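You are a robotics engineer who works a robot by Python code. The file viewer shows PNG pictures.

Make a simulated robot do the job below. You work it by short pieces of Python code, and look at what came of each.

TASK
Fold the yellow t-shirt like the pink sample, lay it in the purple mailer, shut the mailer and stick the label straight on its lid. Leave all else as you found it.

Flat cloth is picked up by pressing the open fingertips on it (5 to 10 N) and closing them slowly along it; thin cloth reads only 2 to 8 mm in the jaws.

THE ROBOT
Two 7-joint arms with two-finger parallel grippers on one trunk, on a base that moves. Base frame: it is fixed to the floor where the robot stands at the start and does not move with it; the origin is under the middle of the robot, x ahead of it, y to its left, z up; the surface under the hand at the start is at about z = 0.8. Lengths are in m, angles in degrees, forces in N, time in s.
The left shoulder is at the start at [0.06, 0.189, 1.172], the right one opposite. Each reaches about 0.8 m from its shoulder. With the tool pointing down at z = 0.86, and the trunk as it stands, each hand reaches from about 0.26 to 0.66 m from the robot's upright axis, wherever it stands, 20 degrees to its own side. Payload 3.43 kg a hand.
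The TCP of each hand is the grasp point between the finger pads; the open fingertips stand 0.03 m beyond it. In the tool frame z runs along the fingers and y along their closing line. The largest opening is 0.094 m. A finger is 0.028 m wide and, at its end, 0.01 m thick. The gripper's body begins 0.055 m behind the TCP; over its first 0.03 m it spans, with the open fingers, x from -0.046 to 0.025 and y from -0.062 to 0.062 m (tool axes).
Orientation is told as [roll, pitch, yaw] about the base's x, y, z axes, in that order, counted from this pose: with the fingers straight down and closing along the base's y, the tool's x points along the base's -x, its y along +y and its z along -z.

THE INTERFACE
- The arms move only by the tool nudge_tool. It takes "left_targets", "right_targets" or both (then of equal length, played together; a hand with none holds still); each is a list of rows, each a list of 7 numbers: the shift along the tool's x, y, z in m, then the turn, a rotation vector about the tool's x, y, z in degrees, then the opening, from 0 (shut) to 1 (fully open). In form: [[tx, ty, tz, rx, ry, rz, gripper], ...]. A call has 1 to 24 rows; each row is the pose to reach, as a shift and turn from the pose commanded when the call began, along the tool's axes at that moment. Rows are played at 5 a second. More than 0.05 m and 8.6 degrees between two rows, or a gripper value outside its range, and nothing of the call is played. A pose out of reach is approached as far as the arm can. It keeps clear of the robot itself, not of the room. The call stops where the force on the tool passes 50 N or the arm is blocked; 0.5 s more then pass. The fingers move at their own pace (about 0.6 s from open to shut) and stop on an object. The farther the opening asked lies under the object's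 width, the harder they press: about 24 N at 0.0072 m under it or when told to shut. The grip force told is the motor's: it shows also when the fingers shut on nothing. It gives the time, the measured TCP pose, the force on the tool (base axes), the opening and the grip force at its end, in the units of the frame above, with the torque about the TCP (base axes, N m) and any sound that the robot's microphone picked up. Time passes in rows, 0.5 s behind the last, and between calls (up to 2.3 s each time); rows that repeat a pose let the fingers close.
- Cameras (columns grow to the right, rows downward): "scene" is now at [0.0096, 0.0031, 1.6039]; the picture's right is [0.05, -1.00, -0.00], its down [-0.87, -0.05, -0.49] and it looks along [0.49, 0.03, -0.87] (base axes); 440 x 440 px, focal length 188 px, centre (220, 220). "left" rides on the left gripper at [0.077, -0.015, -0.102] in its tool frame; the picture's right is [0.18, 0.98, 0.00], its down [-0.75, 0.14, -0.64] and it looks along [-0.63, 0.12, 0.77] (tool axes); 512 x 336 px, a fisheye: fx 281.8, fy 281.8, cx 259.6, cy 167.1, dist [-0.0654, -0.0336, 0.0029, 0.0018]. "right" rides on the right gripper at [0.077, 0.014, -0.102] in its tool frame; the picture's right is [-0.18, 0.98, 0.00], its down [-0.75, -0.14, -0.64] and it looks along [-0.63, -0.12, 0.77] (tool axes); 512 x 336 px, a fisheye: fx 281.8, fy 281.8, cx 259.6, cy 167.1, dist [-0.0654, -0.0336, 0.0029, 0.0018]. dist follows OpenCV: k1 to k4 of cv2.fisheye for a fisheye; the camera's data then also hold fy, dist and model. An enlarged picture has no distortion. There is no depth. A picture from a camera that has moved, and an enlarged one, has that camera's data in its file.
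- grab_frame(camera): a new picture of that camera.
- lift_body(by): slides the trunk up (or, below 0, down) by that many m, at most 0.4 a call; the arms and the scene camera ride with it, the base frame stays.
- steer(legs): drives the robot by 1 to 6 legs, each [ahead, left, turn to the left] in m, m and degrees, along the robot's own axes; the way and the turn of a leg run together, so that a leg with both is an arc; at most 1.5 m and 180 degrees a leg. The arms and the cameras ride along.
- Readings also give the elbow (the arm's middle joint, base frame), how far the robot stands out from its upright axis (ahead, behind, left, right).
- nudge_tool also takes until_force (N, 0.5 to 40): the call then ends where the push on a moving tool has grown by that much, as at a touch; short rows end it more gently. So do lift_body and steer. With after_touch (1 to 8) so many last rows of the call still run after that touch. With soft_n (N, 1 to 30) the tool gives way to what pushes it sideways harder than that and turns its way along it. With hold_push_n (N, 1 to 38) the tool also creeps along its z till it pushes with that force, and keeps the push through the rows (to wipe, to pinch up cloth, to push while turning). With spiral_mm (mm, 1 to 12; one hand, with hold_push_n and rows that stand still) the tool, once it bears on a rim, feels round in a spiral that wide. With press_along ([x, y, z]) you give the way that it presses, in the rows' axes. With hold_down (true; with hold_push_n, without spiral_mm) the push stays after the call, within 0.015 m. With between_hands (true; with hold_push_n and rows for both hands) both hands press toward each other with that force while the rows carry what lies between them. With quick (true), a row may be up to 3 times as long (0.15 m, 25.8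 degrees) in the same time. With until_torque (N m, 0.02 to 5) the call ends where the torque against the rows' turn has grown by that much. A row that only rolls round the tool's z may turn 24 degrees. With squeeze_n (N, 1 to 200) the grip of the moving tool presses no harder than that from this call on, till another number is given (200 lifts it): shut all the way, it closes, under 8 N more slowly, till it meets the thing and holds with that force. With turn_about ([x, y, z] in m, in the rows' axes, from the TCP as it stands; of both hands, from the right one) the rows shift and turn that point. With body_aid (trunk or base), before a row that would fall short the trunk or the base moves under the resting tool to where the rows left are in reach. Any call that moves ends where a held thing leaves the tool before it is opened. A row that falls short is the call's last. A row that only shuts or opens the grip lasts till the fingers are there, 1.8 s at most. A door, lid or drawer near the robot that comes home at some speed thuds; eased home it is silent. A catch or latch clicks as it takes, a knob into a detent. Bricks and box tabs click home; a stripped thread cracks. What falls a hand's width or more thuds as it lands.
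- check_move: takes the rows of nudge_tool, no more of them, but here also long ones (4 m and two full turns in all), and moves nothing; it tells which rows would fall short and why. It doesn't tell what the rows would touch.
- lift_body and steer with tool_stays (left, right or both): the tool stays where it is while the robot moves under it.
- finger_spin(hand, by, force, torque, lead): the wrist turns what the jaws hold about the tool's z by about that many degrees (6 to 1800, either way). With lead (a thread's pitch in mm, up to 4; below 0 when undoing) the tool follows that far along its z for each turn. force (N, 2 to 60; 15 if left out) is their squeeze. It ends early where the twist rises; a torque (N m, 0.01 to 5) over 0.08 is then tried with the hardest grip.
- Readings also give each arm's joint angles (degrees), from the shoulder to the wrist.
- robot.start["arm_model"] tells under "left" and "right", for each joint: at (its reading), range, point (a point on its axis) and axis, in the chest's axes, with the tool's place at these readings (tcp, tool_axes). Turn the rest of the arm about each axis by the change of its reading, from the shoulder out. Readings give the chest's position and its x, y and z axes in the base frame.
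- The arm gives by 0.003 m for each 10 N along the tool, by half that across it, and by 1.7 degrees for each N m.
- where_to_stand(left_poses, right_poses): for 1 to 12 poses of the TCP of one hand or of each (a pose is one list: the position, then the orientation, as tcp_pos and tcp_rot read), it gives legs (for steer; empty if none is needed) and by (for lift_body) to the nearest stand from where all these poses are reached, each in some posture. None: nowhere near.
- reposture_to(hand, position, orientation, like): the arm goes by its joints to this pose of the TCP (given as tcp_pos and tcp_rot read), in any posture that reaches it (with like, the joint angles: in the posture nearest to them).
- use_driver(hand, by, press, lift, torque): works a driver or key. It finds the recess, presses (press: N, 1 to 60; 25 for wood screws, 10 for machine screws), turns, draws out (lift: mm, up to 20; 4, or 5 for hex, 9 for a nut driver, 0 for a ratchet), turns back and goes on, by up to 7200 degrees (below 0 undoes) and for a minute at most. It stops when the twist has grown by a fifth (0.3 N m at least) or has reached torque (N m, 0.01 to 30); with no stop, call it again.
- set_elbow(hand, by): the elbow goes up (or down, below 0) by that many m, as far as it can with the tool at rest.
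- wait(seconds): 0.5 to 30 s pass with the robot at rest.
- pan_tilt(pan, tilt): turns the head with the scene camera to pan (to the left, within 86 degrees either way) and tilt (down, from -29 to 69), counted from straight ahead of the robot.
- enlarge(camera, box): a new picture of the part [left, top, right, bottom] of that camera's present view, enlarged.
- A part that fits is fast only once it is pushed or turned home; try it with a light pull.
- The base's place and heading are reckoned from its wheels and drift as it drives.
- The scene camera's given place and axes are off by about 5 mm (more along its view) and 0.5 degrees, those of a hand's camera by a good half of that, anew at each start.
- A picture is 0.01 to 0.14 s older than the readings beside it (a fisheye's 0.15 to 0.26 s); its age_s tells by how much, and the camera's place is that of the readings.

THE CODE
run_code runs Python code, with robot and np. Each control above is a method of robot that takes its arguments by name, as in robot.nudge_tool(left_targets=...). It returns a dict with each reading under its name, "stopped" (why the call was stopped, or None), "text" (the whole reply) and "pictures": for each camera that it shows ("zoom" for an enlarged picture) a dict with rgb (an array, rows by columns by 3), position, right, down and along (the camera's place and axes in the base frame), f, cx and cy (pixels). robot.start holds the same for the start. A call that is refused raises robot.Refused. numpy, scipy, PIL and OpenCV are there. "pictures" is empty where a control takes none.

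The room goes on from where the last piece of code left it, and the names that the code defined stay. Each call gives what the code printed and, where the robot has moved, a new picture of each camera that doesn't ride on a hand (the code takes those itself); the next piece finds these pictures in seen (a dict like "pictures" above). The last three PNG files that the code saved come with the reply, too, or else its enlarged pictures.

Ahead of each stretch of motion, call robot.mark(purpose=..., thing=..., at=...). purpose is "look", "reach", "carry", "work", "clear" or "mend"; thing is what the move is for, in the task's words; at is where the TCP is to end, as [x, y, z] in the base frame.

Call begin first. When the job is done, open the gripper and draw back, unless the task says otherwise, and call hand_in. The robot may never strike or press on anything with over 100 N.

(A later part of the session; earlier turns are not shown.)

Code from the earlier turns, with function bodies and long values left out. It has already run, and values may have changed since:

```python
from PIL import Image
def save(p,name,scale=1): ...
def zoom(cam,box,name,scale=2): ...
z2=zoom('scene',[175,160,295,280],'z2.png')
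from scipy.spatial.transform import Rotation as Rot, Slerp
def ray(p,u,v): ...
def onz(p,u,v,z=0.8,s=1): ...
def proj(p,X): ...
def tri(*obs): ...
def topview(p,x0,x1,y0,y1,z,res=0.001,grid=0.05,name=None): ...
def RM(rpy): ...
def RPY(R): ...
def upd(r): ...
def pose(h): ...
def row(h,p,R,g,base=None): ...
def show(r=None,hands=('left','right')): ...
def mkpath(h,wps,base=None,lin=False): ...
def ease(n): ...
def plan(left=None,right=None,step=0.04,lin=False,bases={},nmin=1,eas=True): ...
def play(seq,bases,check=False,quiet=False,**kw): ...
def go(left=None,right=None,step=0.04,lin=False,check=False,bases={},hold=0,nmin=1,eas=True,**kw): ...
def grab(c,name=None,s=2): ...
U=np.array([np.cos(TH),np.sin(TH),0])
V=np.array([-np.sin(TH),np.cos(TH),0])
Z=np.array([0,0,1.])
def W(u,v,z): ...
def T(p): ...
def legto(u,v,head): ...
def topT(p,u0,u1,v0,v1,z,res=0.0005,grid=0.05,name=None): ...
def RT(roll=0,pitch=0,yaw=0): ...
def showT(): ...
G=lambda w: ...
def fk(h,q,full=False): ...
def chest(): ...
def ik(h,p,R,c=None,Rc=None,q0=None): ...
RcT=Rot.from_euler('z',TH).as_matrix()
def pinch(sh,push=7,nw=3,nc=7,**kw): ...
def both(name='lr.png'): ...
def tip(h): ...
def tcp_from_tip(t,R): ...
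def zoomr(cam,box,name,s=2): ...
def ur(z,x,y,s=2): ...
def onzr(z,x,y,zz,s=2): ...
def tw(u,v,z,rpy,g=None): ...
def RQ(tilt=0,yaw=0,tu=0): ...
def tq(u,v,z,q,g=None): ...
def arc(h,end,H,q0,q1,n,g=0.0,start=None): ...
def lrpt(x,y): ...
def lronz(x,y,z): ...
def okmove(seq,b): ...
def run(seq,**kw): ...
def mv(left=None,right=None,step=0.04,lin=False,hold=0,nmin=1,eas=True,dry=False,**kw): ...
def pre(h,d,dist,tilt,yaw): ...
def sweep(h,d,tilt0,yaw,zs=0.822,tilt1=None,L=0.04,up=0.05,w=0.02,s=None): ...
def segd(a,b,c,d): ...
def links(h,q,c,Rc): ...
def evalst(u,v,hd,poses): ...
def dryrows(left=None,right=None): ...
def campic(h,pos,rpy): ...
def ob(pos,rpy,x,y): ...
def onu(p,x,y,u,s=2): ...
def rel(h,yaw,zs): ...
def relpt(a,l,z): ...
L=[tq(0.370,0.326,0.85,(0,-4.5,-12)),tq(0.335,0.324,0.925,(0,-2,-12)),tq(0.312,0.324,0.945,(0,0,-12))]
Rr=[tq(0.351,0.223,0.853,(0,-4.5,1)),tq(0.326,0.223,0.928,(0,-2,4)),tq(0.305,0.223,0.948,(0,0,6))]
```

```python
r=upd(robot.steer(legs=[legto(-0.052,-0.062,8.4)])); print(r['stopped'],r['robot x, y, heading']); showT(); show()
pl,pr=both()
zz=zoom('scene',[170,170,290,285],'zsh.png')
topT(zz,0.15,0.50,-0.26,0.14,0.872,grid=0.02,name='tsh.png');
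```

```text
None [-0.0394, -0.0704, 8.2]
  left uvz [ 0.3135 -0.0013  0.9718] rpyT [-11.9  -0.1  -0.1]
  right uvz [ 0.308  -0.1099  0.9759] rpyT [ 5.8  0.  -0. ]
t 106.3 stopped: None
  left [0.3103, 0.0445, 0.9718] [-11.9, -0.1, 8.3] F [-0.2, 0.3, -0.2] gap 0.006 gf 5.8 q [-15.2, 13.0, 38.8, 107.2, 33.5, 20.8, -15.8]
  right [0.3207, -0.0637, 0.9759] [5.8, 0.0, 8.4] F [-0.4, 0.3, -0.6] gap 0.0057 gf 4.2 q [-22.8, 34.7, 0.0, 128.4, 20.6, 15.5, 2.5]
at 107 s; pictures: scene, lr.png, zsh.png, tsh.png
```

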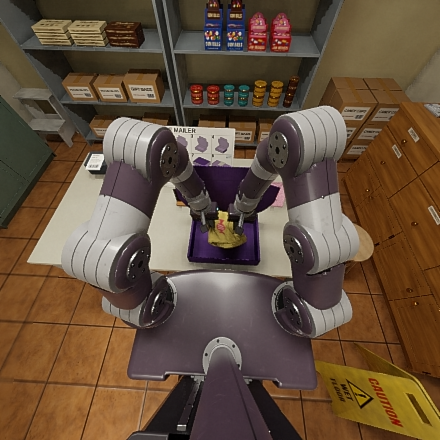

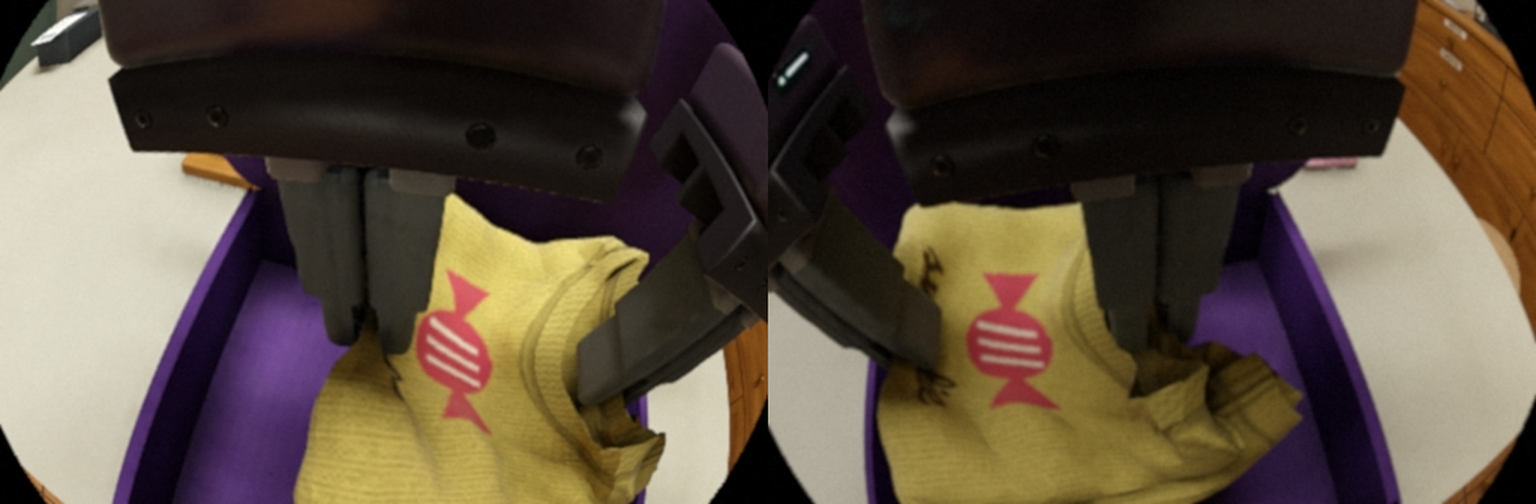

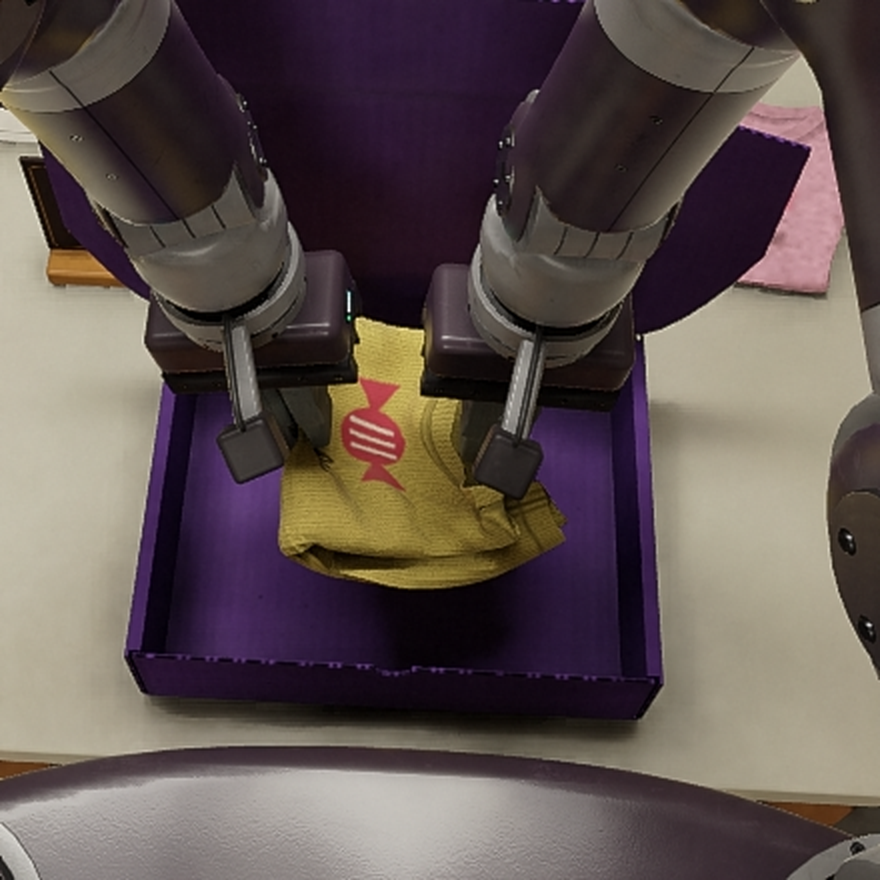

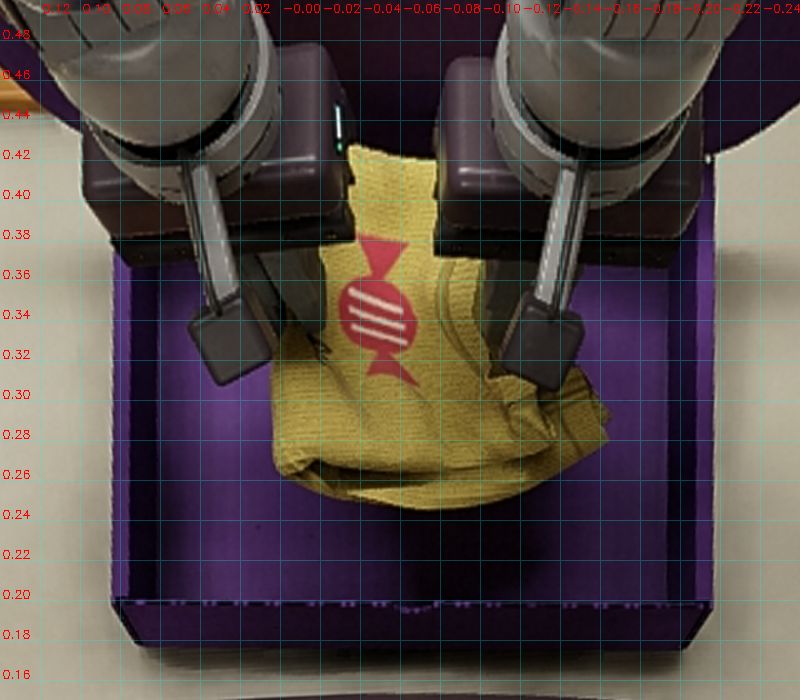

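```python
L=[tq(0.314,-0.012,0.86,(0,0,-12)),tq(0.314,-0.011,0.8145,(0,0,-12))]
Rr=[tq(0.308,-0.112,0.862,(0,0,4)),tq(0.308,-0.114,0.8165,(0,0,2))]
mv(left=L,right=Rr,step=0.02); showT()
pl,pr=both()
zz=zoom('scene',[180,195,270,275],'zsh.png')
```

```text
t 108.9 stopped: None
  left [0.3114, 0.0399, 0.8452] [-12.0, -0.2, 8.3] F [-0.3, 1.3, 2.5] gap 0.006 gf 5.9 q [-15.6, 23.6, 64.5, 80.3, 55.4, 13.9, -38.4]
  right [0.3212, -0.0713, 0.8471] [2.1, 0.1, 8.3] F [0.7, -0.6, 0.3] gap 0.0057 gf 3.8 q [-24.1, 47.0, 22.0, 108.2, 43.8, 2.8, -20.1]
  txt: ["left joints allow a turn about the tool's z of: [160.0, -270.0]", "right joints allow a turn about the tool's z of: [280.0, -190.0]"]
  left uvz [ 0.3139 -0.006   0.8452] rpyT [-12.   -0.2  -0.1]
  right uvz [ 0.3073 -0.1175  0.8471] rpyT [ 2.1  0.1 -0.1]
at 110 s; pictures: scene, lr.png, zsh.png
```

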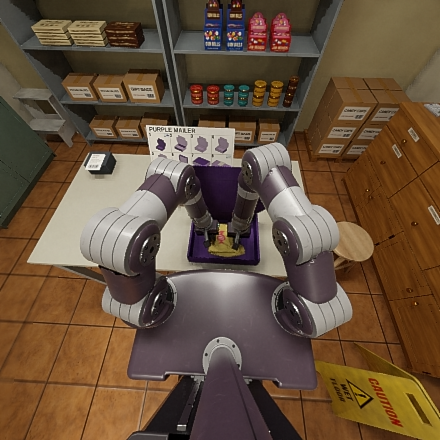

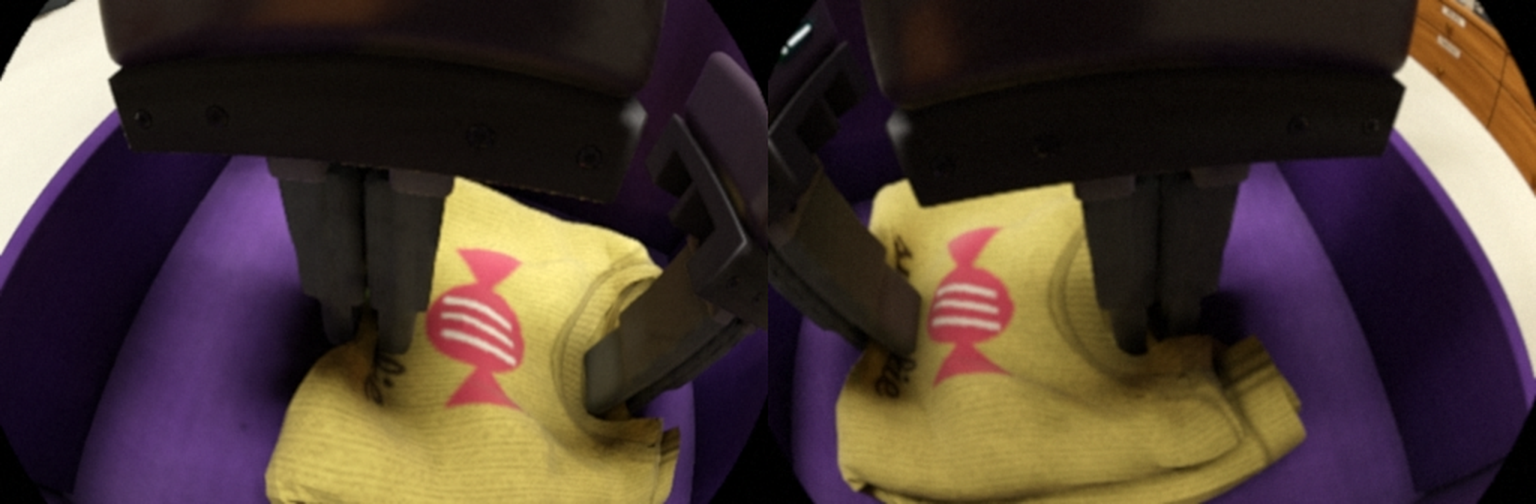

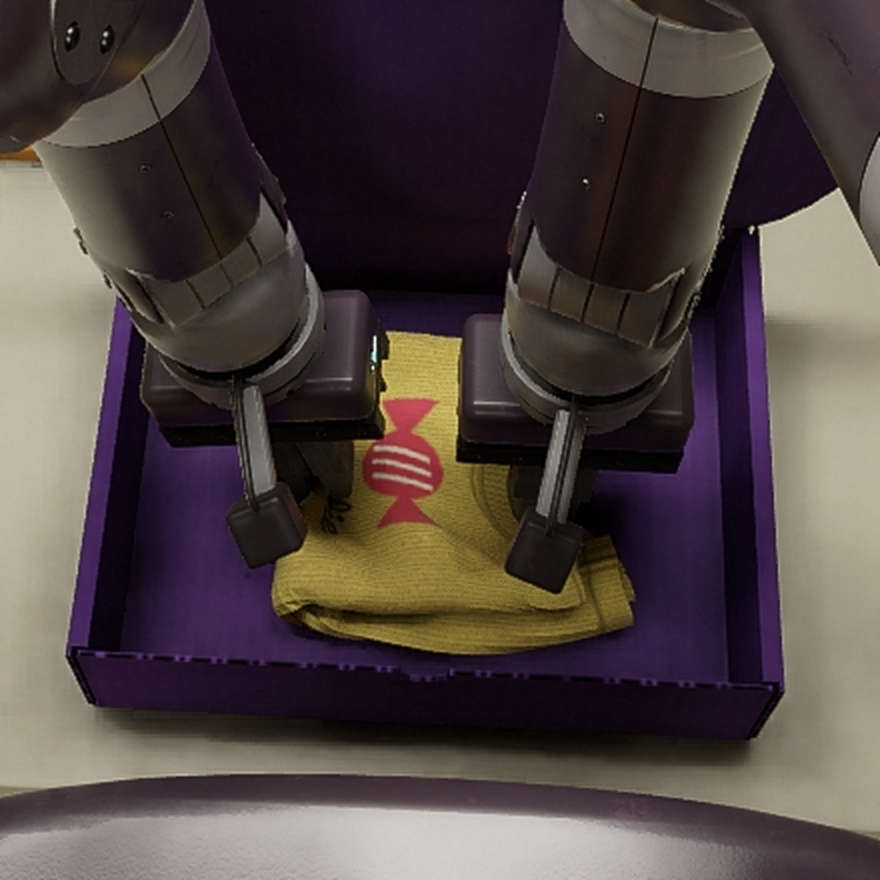

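```python
def rel2(h,sg,tu0,steps):
    s=T(tip(h)); return [tq(s[0]+du,s[1]+sg*d,z,(0,0,tu),G(g)) for d,du,z,tu,g in steps]
Ls=rel2('left',1,-12,[(0.004,0,0.817,-11.5,0.014),(0.011,0,0.819,-10,0.026),(0.018,0,0.823,-8,0.028),(0.027,0,0.826,-6,0.028),(0.036,0,0.832,-4,0.028),(0.04,0,0.85,-2,0.026),(0.04,0,0.88,0,0.022),(0.05,-0.003,0.915,0,0.016),(0.075,-0.008,0.945,0,0.01),(0.105,-0.012,0.962,0,0.005),(0.13,-0.014,0.97,0,0.0)])
Rs=rel2('right',-1,2,[(0.004,0,0.8175,2,0.014),(0.011,0,0.819,2,0.026),(0.019,0,0.821,2,0.028),(0.031,0,0.822,1,0.028),(0.043,0,0.824,0,0.028),(0.052,0,0.842,0,0.026),(0.052,0,0.875,0,0.022),(0.062,-0.002,0.912,0,0.016),(0.085,-0.004,0.945,0,0.01),(0.115,-0.006,0.962,0,0.005),(0.14,-0.007,0.97,0,0.0)])
robot.mark(purpose='clear',thing='folded yellow t-shirt in the mailer',at=Ls[-1][0].tolist())
run({'left':Ls,'right':Rs}); showT()
pl,pr=both()
zz=zoom('scene',[180,195,270,275],'zsh.png')
topT(zz,0.15,0.50,-0.26,0.14,0.82,grid=0.02,name='tsh.png');
```

```text
t 113.2 stopped: None
  left [0.2798, 0.1592, 0.9993] [0.1, -0.1, 8.4] F [-0.6, -0.1, 0.1] gap 0.0 gf 18.9 q [-0.8, 27.4, -0.4, 136.4, -0.4, 16.5, 1.6]
  right [0.3341, -0.2098, 0.9993] [0.2, -0.1, 8.4] F [-0.2, -0.3, 0.0] gap 0.0 gf 19.4 q [-0.1, 36.0, -16.8, 144.1, 0.7, 16.5, -1.0]
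  txt: ["left joints allow a turn about the tool's z of: [170.0, -170.0]", "right joints allow a turn about the tool's z of: [170.0, -170.0]"]
  left uvz [0.3001 0.1166 0.9993] rpyT [ 0.1 -0.1 -0. ]
  right uvz [ 0.2999 -0.2564  0.9993] rpyT [ 0.2 -0.1 -0. ]
at 113 s; pictures: scene, lr.png, zsh.png, tsh.png
```

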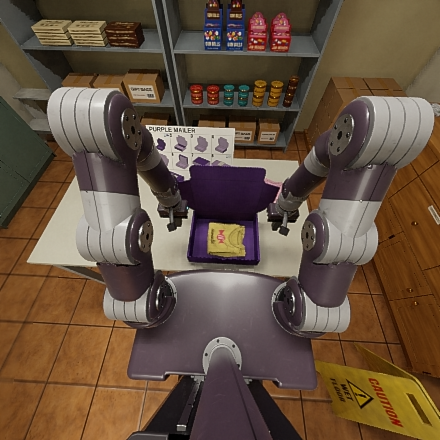

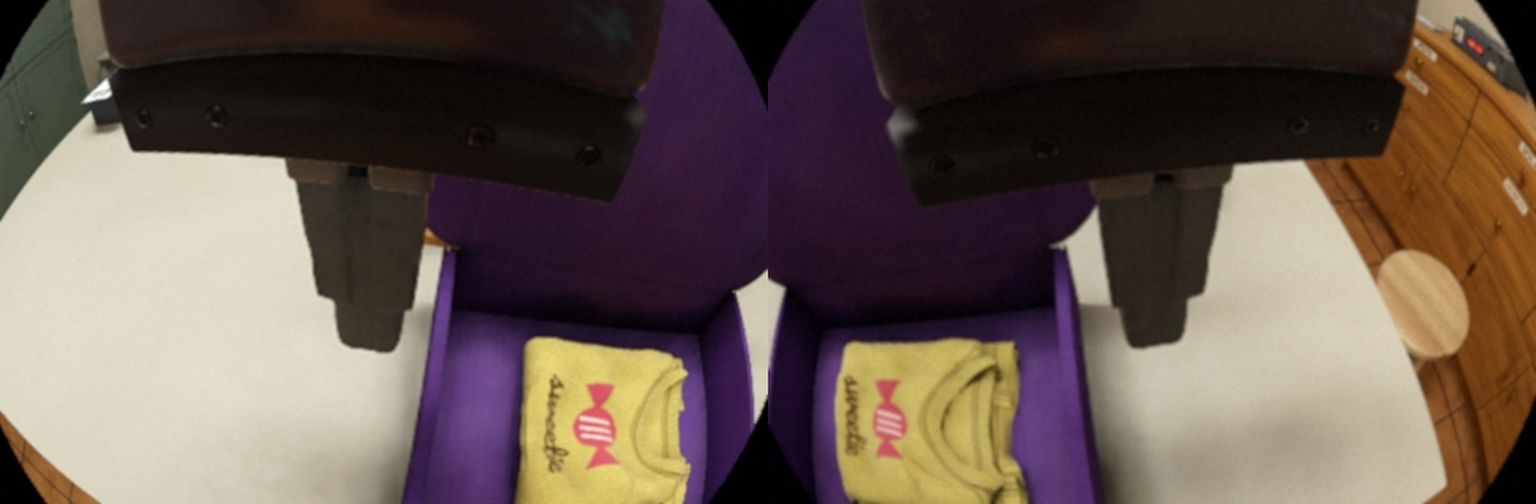

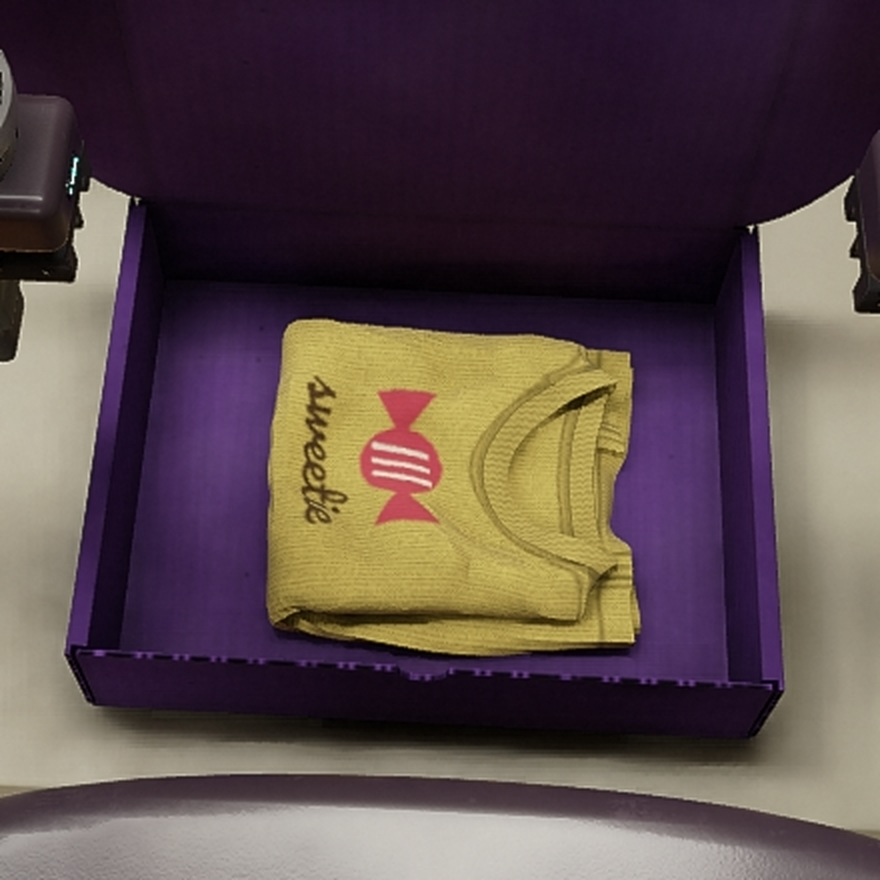

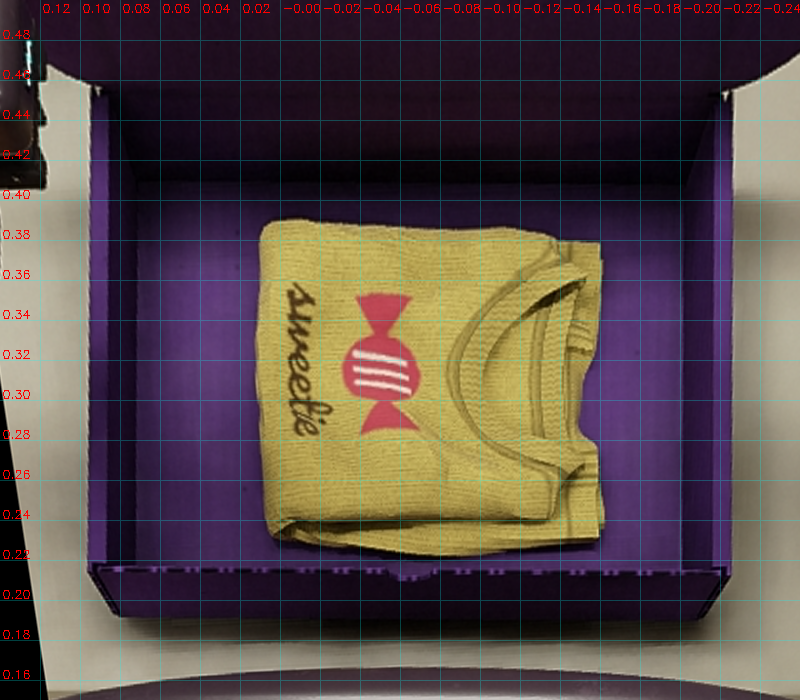

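```python
zlid=zoom('scene',[168,155,292,275],'z1.png')
zl=zoomr('left',[0,100,230,336],'z2.png')
zr=zoomr('right',[290,100,512,336],'z3.png')
```

```text
at 113 s; pictures: z1.png, z2.png, z3.png
```

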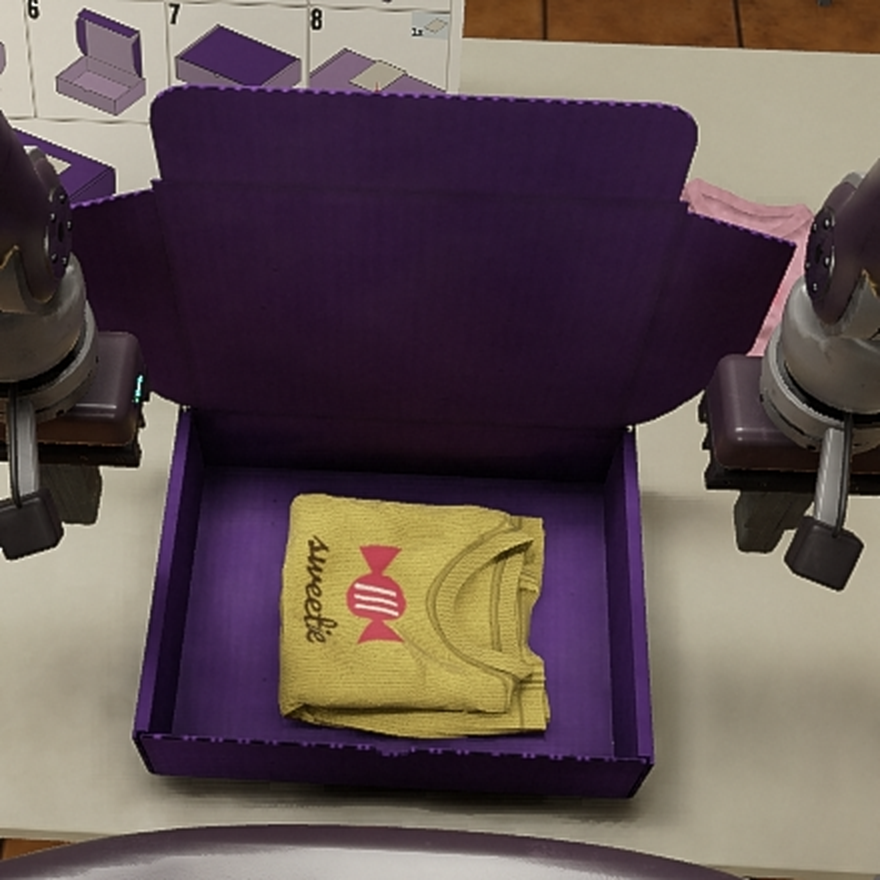

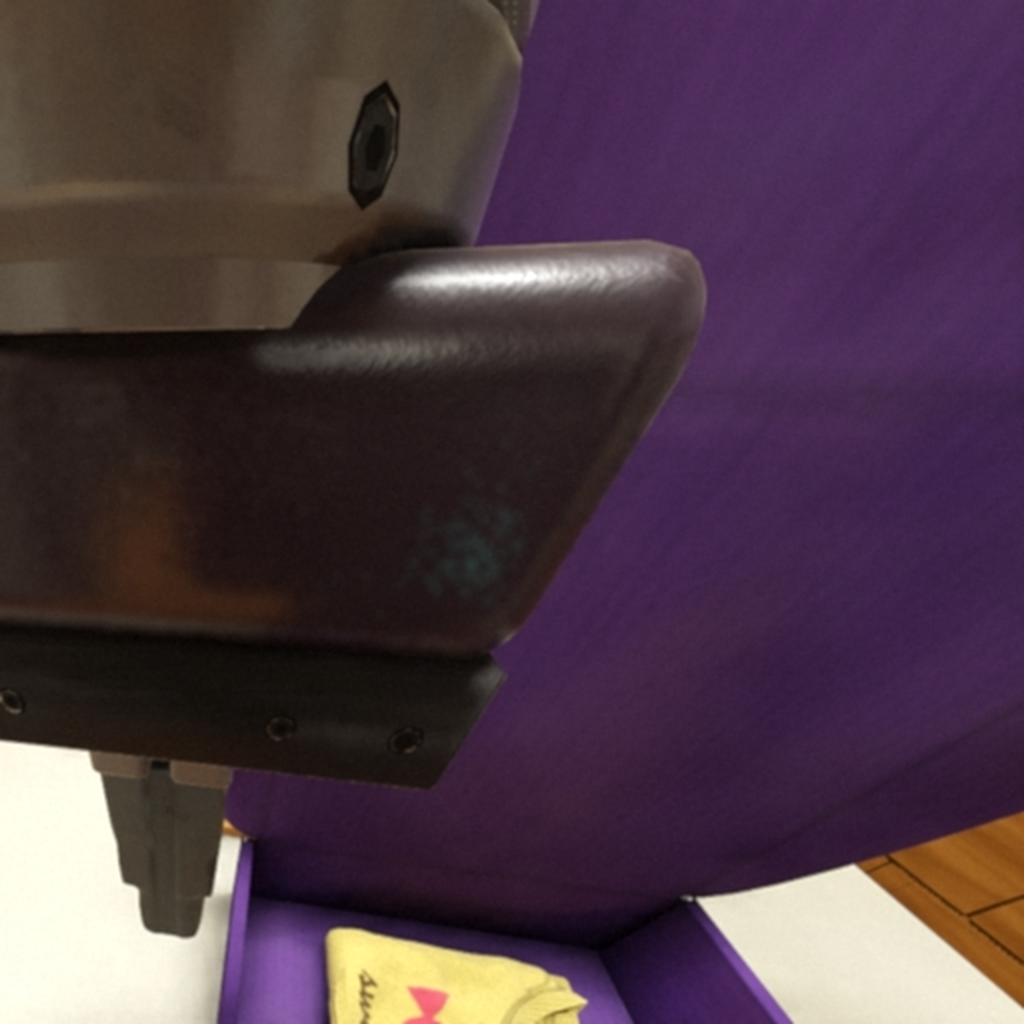

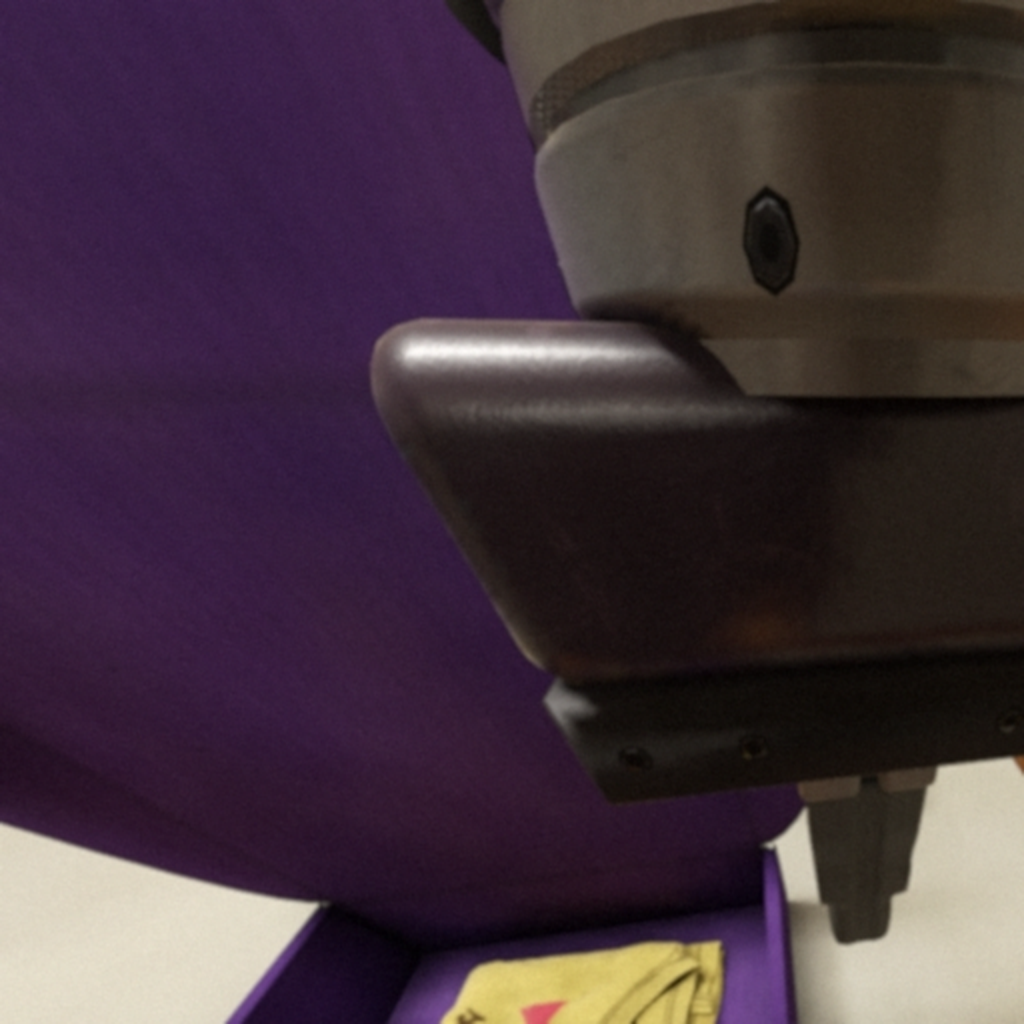

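```python
for n,a,b,c in [('hingeL',(179,406),(243,840),(320,906)),('hingeR',(636,427),(696,898),(775,847))]:
    X,e=tri((zlid,*a,2),ur(zl,*b),ur(zr,*c)); X2,e2=tri(ur(zl,*b),ur(zr,*c)); print(n,T(X),e,T(X2),e2)
for n,q in dict(FLtop=(135,735),FRtop=(655,762),BL=(179,406),BR=(636,427),FLin=(149,733),FRin=(641,757)).items(): print(n,T(onz(zlid,*q,0.868,2)),T(onz(zlid,*q,0.874,2)))
for n,q in dict(FLbot=(150,773),FRbot=(634,798),inBL=(203,466),inBR=(603,483)).items(): print(n,T(onz(zlid,*q,0.803,2)))
for u in (0.40,0.41,0.42,0.43,0.44):
    print(u,[onu(zlid,*q,u) for q in [(152,181),(690,203),(795,243),(420,96)]], onu(*ur(zl,850,395)[:3],u), onu(*ur(zr,200,392)[:3],u))
for n,a,b in [('lidTR',(658,178),(683,201)),('tipR',(775,200),(795,243))]:
    X,e=tri((z2,*a,2),(zlid,*b,2)); print(n,T(X),e)
```

```text
hingeL [0.4297 0.0876 0.8677] [0.0032, 0.0033, 0.0052] [0.4319 0.0895 0.8672] [0.0039, 0.0039]
hingeR [ 0.4274 -0.2191  0.8694] [0.0041, 0.0013, 0.003] [ 0.4302 -0.2208  0.8691] [0.0005, 0.0005]
FLtop [0.2002 0.085  0.868 ] [0.1983 0.0838 0.874 ]
FRtop [ 0.1979 -0.2165  0.868 ] [ 0.196  -0.2153  0.874 ]
BL [0.4264 0.0854 0.868 ] [0.4227 0.0842 0.874 ]
BR [ 0.4239 -0.2173  0.868 ] [ 0.4202 -0.216   0.874 ]
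FLin [0.2018 0.077  0.868 ] [0.1999 0.0759 0.874 ]
FRin [ 0.2005 -0.2086  0.868 ] [ 0.1986 -0.2074  0.874 ]
FLbot [0.1971 0.0851 0.803 ]
FRbot [ 0.1951 -0.2155  0.803 ]
inBL [0.4179 0.0755 0.803 ]
inBR [ 0.4171 -0.2053  0.803 ]
0.4 [array([0.4   , 0.0644, 1.1186]), array([ 0.4   , -0.199 ,  1.1163]), array([ 0.4   , -0.2575,  1.0891]), array([ 0.4   , -0.0651,  1.1811])] [ 0.4    -0.0362  1.0972] [ 0.4    -0.1127  1.0998]
0.41 [array([0.41  , 0.0672, 1.1072]), array([ 0.41  , -0.2021,  1.1049]), array([ 0.41  , -0.2619,  1.0771]), array([ 0.41  , -0.0652,  1.1712])] [ 0.41  -0.044  1.097] [ 0.41   -0.1053  1.0997]
0.42 [array([0.42  , 0.0701, 1.0958]), array([ 0.42  , -0.2053,  1.0935]), array([ 0.42  , -0.2664,  1.065 ]), array([ 0.42  , -0.0652,  1.1612])] [ 0.42   -0.0517  1.0968] [ 0.42   -0.098   1.0996]
0.43 [array([0.43  , 0.073 , 1.0844]), array([ 0.43  , -0.2084,  1.082 ]), array([ 0.43  , -0.2708,  1.053 ]), array([ 0.43  , -0.0653,  1.1513])] [ 0.43   -0.0595  1.0966] [ 0.43   -0.0906  1.0995]
0.44 [array([0.44  , 0.0759, 1.0731]), array([ 0.44  , -0.2115,  1.0706]), array([ 0.44  , -0.2752,  1.0409]), array([ 0.44  , -0.0654,  1.1413])] [ 0.44   -0.0672  1.0964] [ 0.44   -0.0832  1.0994]
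lidTR [ 0.4693 -0.216   1.0362] [0.0017, 0.0017]
tipR [ 0.4781 -0.2921  0.9955] [0.0003, 0.0003]
at 113 s; pictures: none, as the robot has not moved
```

```python
HU,HZ=0.427,0.869; CV={'left':0.073,'right':-0.208}; SG={'left':1,'right':-1}
def lidframe(al):
    a=np.radians(al); e=-np.cos(a)*U+np.sin(a)*Z; n=-np.sin(a)*U-np.cos(a)*Z   # e along lid from hinge, n toward its inner side
    return e,n
def fork(h,al,phi,r=0.040,s=0.168,tilt=25,g=0.008,back=0.0):
    e,n=lidframe(al); f=np.radians(phi); rad=SG[h]*V*np.cos(f)+n*np.sin(f)
    t=np.radians(tilt); zt=-e*np.cos(t)-rad*np.sin(t); xt=rad*np.cos(t)-e*np.sin(t); R=np.stack([xt,np.cross(zt,xt),zt],1)
    tp=W(HU,CV[h],HZ)+e*s+rad*r-zt*back
    return (tcp_from_tip(tp,R),R,G(g))
qn={'left':[0,30,10,120,0,15,0],'right':[0,30,10,120,0,15,0]}
for du,dz in [(0,0),(0,0.1),(0,0.18),(-0.06,0.1),(-0.1,0.1)]:
    c=W(-0.052+du,-0.064,1.1715+dz); q=qn['left']; out=[]
    for al,phi,bk in [(88,0,0.06),(88,0,0),(88,45,0),(88,90,0),(88,125,0),(75,100,0),(60,100,0),(45,100,0)]:
        p,R,g=fork('left',al,phi,back=bk); q,e1,e2=ik('left',p,R,c,RcT,q); out.append('%d/%d e%.0f %s'%(al,phi,e1,np.round(q).astype(int).tolist()))
    print(du,dz); print('   '+'\n   '.join(out))
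```

```text
0 0
   88/0 e7 [15, 31, -12, 111, 30, 53, -123]
   88/0 e0 [12, 38, -10, 108, 32, 52, -124]
   88/45 e0 [8, 23, -5, 131, 57, 24, -105]
   88/90 e0 [-11, 20, -8, 141, 96, -5, -86]
   88/125 e0 [-24, 26, -10, 132, 125, -27, -72]
   75/100 e0 [-22, -2, 30, 137, 41, -28, -11]
   60/100 e0 [-34, -4, 55, 136, 37, -60, 11]
   45/100 e0 [-55, 8, 80, 118, 54, -84, 30]
0 0.1
   88/0 e0 [16, 38, 2, 102, 34, 48, -131]
   88/0 e0 [12, 43, 5, 101, 40, 41, -136]
   88/45 e0 [8, 19, 33, 110, 89, 20, -140]
   88/90 e0 [-11, -16, 78, 89, 110, -5, -100]
   88/125 e0 [-24, -6, 76, 77, 127, -28, -74]
   75/100 e0 [-22, -16, 82, 103, 38, -30, -7]
   60/100 e0 [-34, -6, 93, 102, 36, -62, 13]
   45/100 e0 [-55, 30, 93, 86, 54, -86, 32]
0 0.18
   88/0 e0 [16, 53, -5, 105, -139, -40, 40]
   88/0 e0 [12, 59, -2, 102, -132, -34, 34]
   88/45 e0 [8, 38, 27, 110, -59, -24, 6]
   88/90 e0 [-11, 37, 28, 119, 10, -30, 1]
   88/125 e0 [-24, 46, 14, 116, 64, -25, -6]
   75/100 e0 [-22, 45, 33, 125, 21, -60, 16]
   60/100 e0 [-34, 58, 46, 115, 31, -87, 30]
   45/100 e0 [-55, 78, 50, 96, 54, -95, 45]
-0.06 0.1
   88/0 e2 [13, 52, -12, 94, 31, 53, -124]
   88/0 e0 [10, 58, -10, 92, 34, 48, -126]
   88/45 e0 [7, 41, 3, 114, 78, 20, -127]
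   88/90 e0 [-9, 7, 56, 89, 97, -4, -89]
   88/125 e0 [-20, 17, 48, 83, 124, -26, -74]
   75/100 e0 [-17, -16, 90, 81, 49, -20, -25]
   60/100 e0 [-24, -4, 93, 90, 30, -54, 5]
   45/100 e0 [-34, 26, 93, 80, 36, -85, 19]
-0.1 0.1
   88/0 e5 [12, 56, -12, 86, 30, 53, -121]
   88/0 e1 [10, 65, -12, 81, 32, 53, -121]
   88/45 e0 [6, 48, -4, 108, 64, 22, -111]
   88/90 e0 [-8, 26, 32, 96, 83, -4, -76]
   88/125 e0 [-19, 36, 20, 92, 123, -24, -74]
   75/100 e0 [-15, 8, 63, 91, 35, -24, -12]
   60/100 e0 [-20, 8, 80, 90, 26, -53, 5]
   45/100 e0 [-26, 25, 92, 75, 29, -80, 14]
at 113 s; pictures: none, as the robot has not moved
```

```python
robot.mark(purpose='reach',thing="purple mailer, side flaps of the lid",at=fork('left',89,0)[0].tolist())
r=upd(robot.lift_body(by=0.10)); print(r['stopped'],r['chest position']); showT()
def lerpR(Ra,Rb,f): return Slerp([0,1],Rot.from_matrix([Ra,Rb]))(f).as_matrix()
wp={}
for h in ('left','right'):
    p0,R0_=pose(h); p1,R1,g=fork(h,89,0,back=0.065,g=0.045)
    mid=0.5*(p0+p1)+np.array(SG[h]*V*0.015+Z*0.018-U*0.012)
    wp[h]=[(mid,lerpR(R0_,R1,0.6),G(0.03)),(p1,R1,g)]
mv(left=wp['left'],right=wp['right']); showT()
pl,pr=both()
zlid=zoom('scene',[165,160,295,290],'z1.png')
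```

```text
None [-0.0369, -0.0722, 1.2872]
  left uvz [0.3012 0.1159 1.0984] rpyT [ 0.2  0.  -0. ]
  right uvz [ 0.3015 -0.2559  1.0989] rpyT [0. 0. 0.]
t 118.5 stopped: None
  left [0.3943, 0.2142, 1.1234] [1.0, -25.1, -81.9] F [-0.8, 0.3, -0.2] gap 0.046 gf 0.1 q [16.9, 39.2, 2.3, 101.9, 33.4, 48.3, -131.6]
  right [0.4591, -0.2233, 1.1238] [-1.1, -24.9, 99.1] F [0.2, -0.3, -0.2] gap 0.046 gf 0.1 q [15.9, 51.1, -20.5, 112.5, 33.1, 48.5, -131.6]
  txt: ["left joints allow a turn about the tool's z of: [40.0, -300.0]", "right joints allow a turn about the tool's z of: [300.0, -40.0]"]
  left uvz [0.4214 0.1543 1.1234] rpyT [  1.  -25.1 -90.3]
  right uvz [ 0.4216 -0.288   1.1238] rpyT [ -1.1 -24.9  90.7]
at 119 s; pictures: scene, lr.png, z1.png
```

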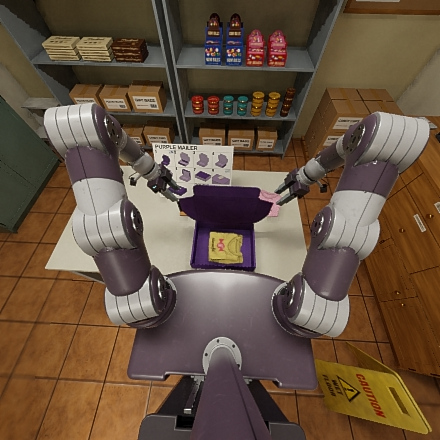

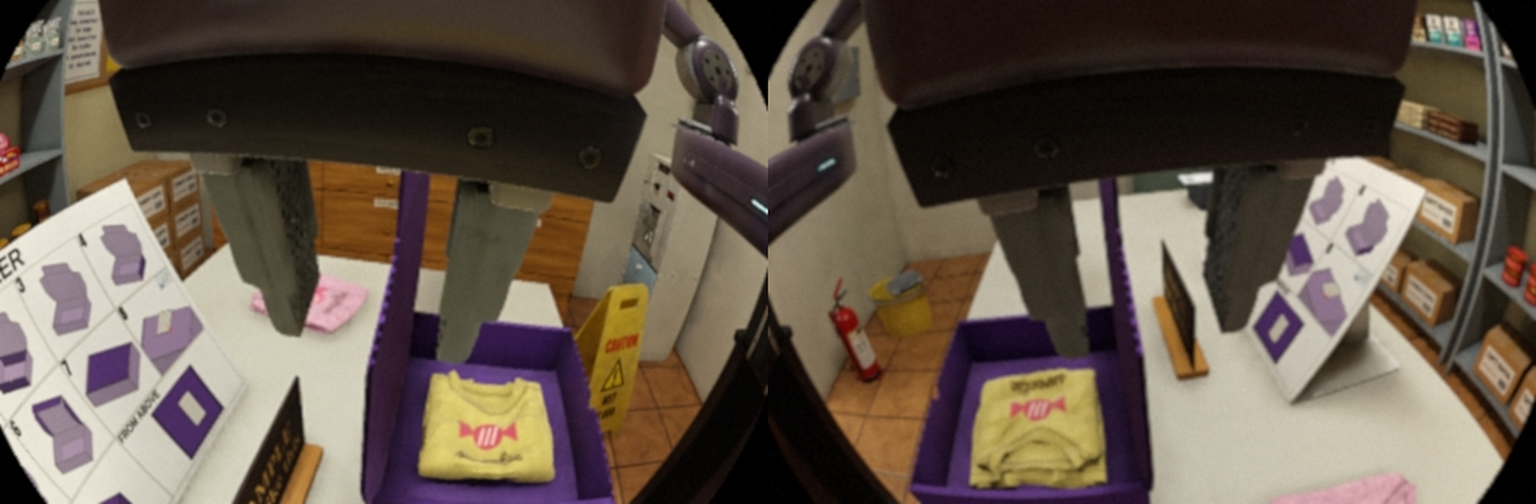

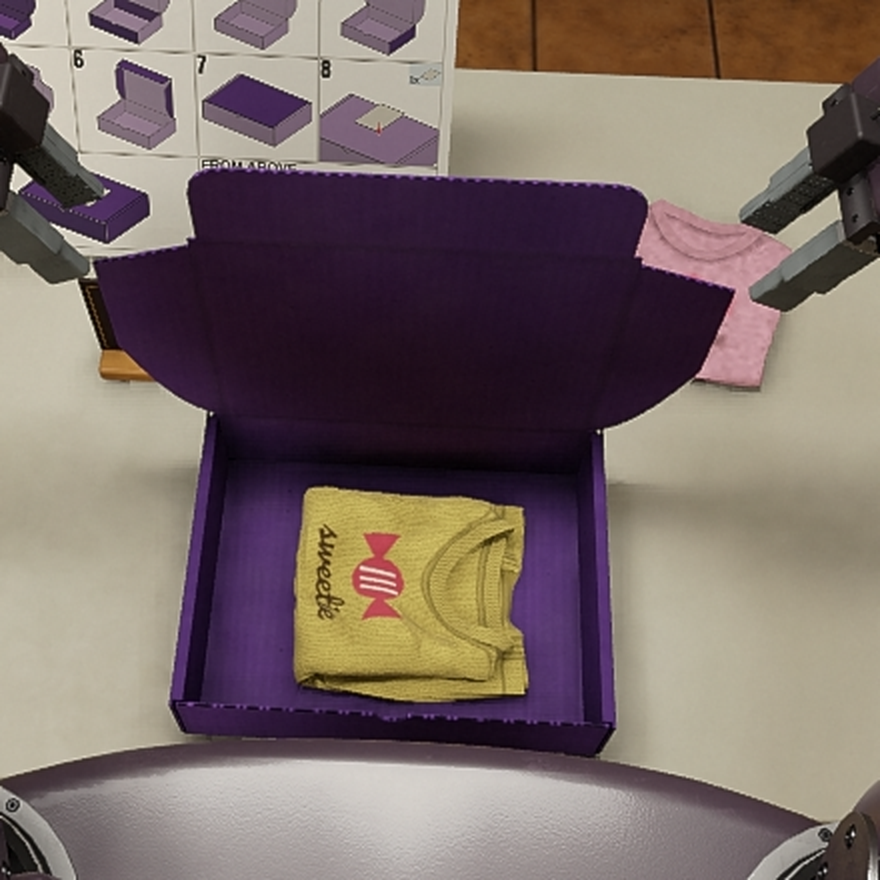

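```python
za=zoomr('left',[200,20,320,240],'za.png',1); zb=zoomr('right',[210,20,330,240],'zb.png',1)
im=np.hstack([za['rgb'][::-1,::-1],zb['rgb'][::-1,::-1]]); Image.fromarray(im).resize((im.shape[1]*3//2,im.shape[0]*3//2),Image.LANCZOS).save('za.png')
import os; os.remove('zb.png')
for n,a,b in [('Ltip',(95,261),(371,362)),('Lroot',(190,243),(399,240)),('Rtip',(734,289),(1143,350)),('Rroot',(640,262),(1120,245))]:
    X,e=tri((zlid,*a,2),lrpt(*b)); print(n,T(X),e)
```

```text
Ltip [0.4226 0.1324 1.0672] [0.0013, 0.0013]
Lroot [0.4203 0.0686 1.0954] [0.0027, 0.0027]
Rtip [ 0.4195 -0.2642  1.0704] [0.0032, 0.0032]
Rroot [ 0.4196 -0.2029  1.0928] [0.002, 0.002]
at 119 s; pictures: za.png
```

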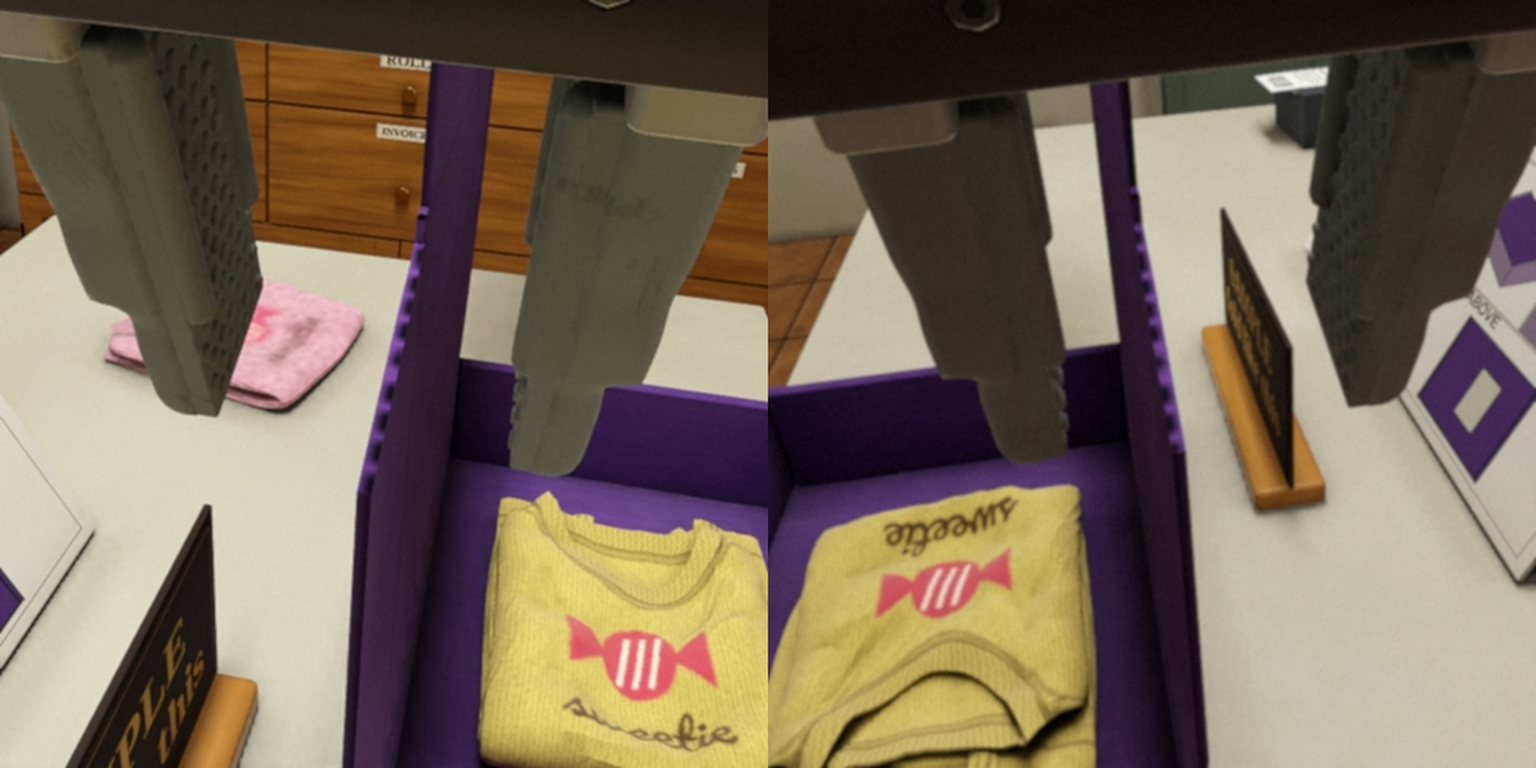

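```python
CV={'left':0.071,'right':-0.205}; AL=88.3
seq={h:[fork(h,AL,0,back=b,g=g) for b,g in [(0.055,0.042),(0.035,0.036),(0.015,0.028),(0.003,0.02),(0,0.012),(0,0.008)]] for h in ('left','right')}
run(seq)
robot.mark(purpose='work',thing="purple mailer, fold the side flaps in",at=fork('left',AL,120)[0].tolist())
seq={h:[fork(h,AL,p) for p in [2,7,14,22,30,38,46,54,60]] for h in ('left','right')}
r=run(seq); print(r['left_ft_torque'],r['right_ft_torque'])
pl,pr=both()
zlid=zoom('scene',[165,160,295,290],'z1.png')
```

```text
t 120.4 stopped: None
  left [0.3996, 0.1835, 1.0642] [1.5, -25.1, -82.2] F [-0.6, 0.5, -0.2] gap 0.008 gf 0.4 q [12.7, 44.1, 6.9, 101.2, 41.1, 39.6, -137.4]
  right [0.4543, -0.1932, 1.0639] [-2.1, -25.1, 99.2] F [0.1, 0.2, -0.1] gap 0.008 gf 0.2 q [12.0, 56.2, -16.8, 113.6, 42.3, 38.7, -139.0]
  txt: ["left joints allow a turn about the tool's z of: [30.0, -310.0]", "right joints allow a turn about the tool's z of: [310.0, -30.0]"]
t 122.9 stopped: None
  left [0.3557, 0.1525, 1.0622] [1.2, -26.5, -21.7] F [-0.6, 3.2, 0.2] gap 0.0088 gf 1.8 q [4.3, 11.3, 45.4, 109.7, 125.3, 16.5, -157.4]
  right [0.4045, -0.1763, 1.0624] [-0.9, -26.1, 38.8] F [0.8, -2.9, -0.3] gap 0.0088 gf 1.5 q [3.8, 35.5, 6.0, 132.7, 139.9, 21.5, -173.5]
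  txt: ["left joints allow a turn about the tool's z of: [80.0, -350.0]", "right joints allow a turn about the tool's z of: [340.0, 0.0]"]
[-0.01, -0.03, -0.03] [-0.04, 0.01, 0.02]
at 123 s; pictures: scene, lr.png, z1.png
```

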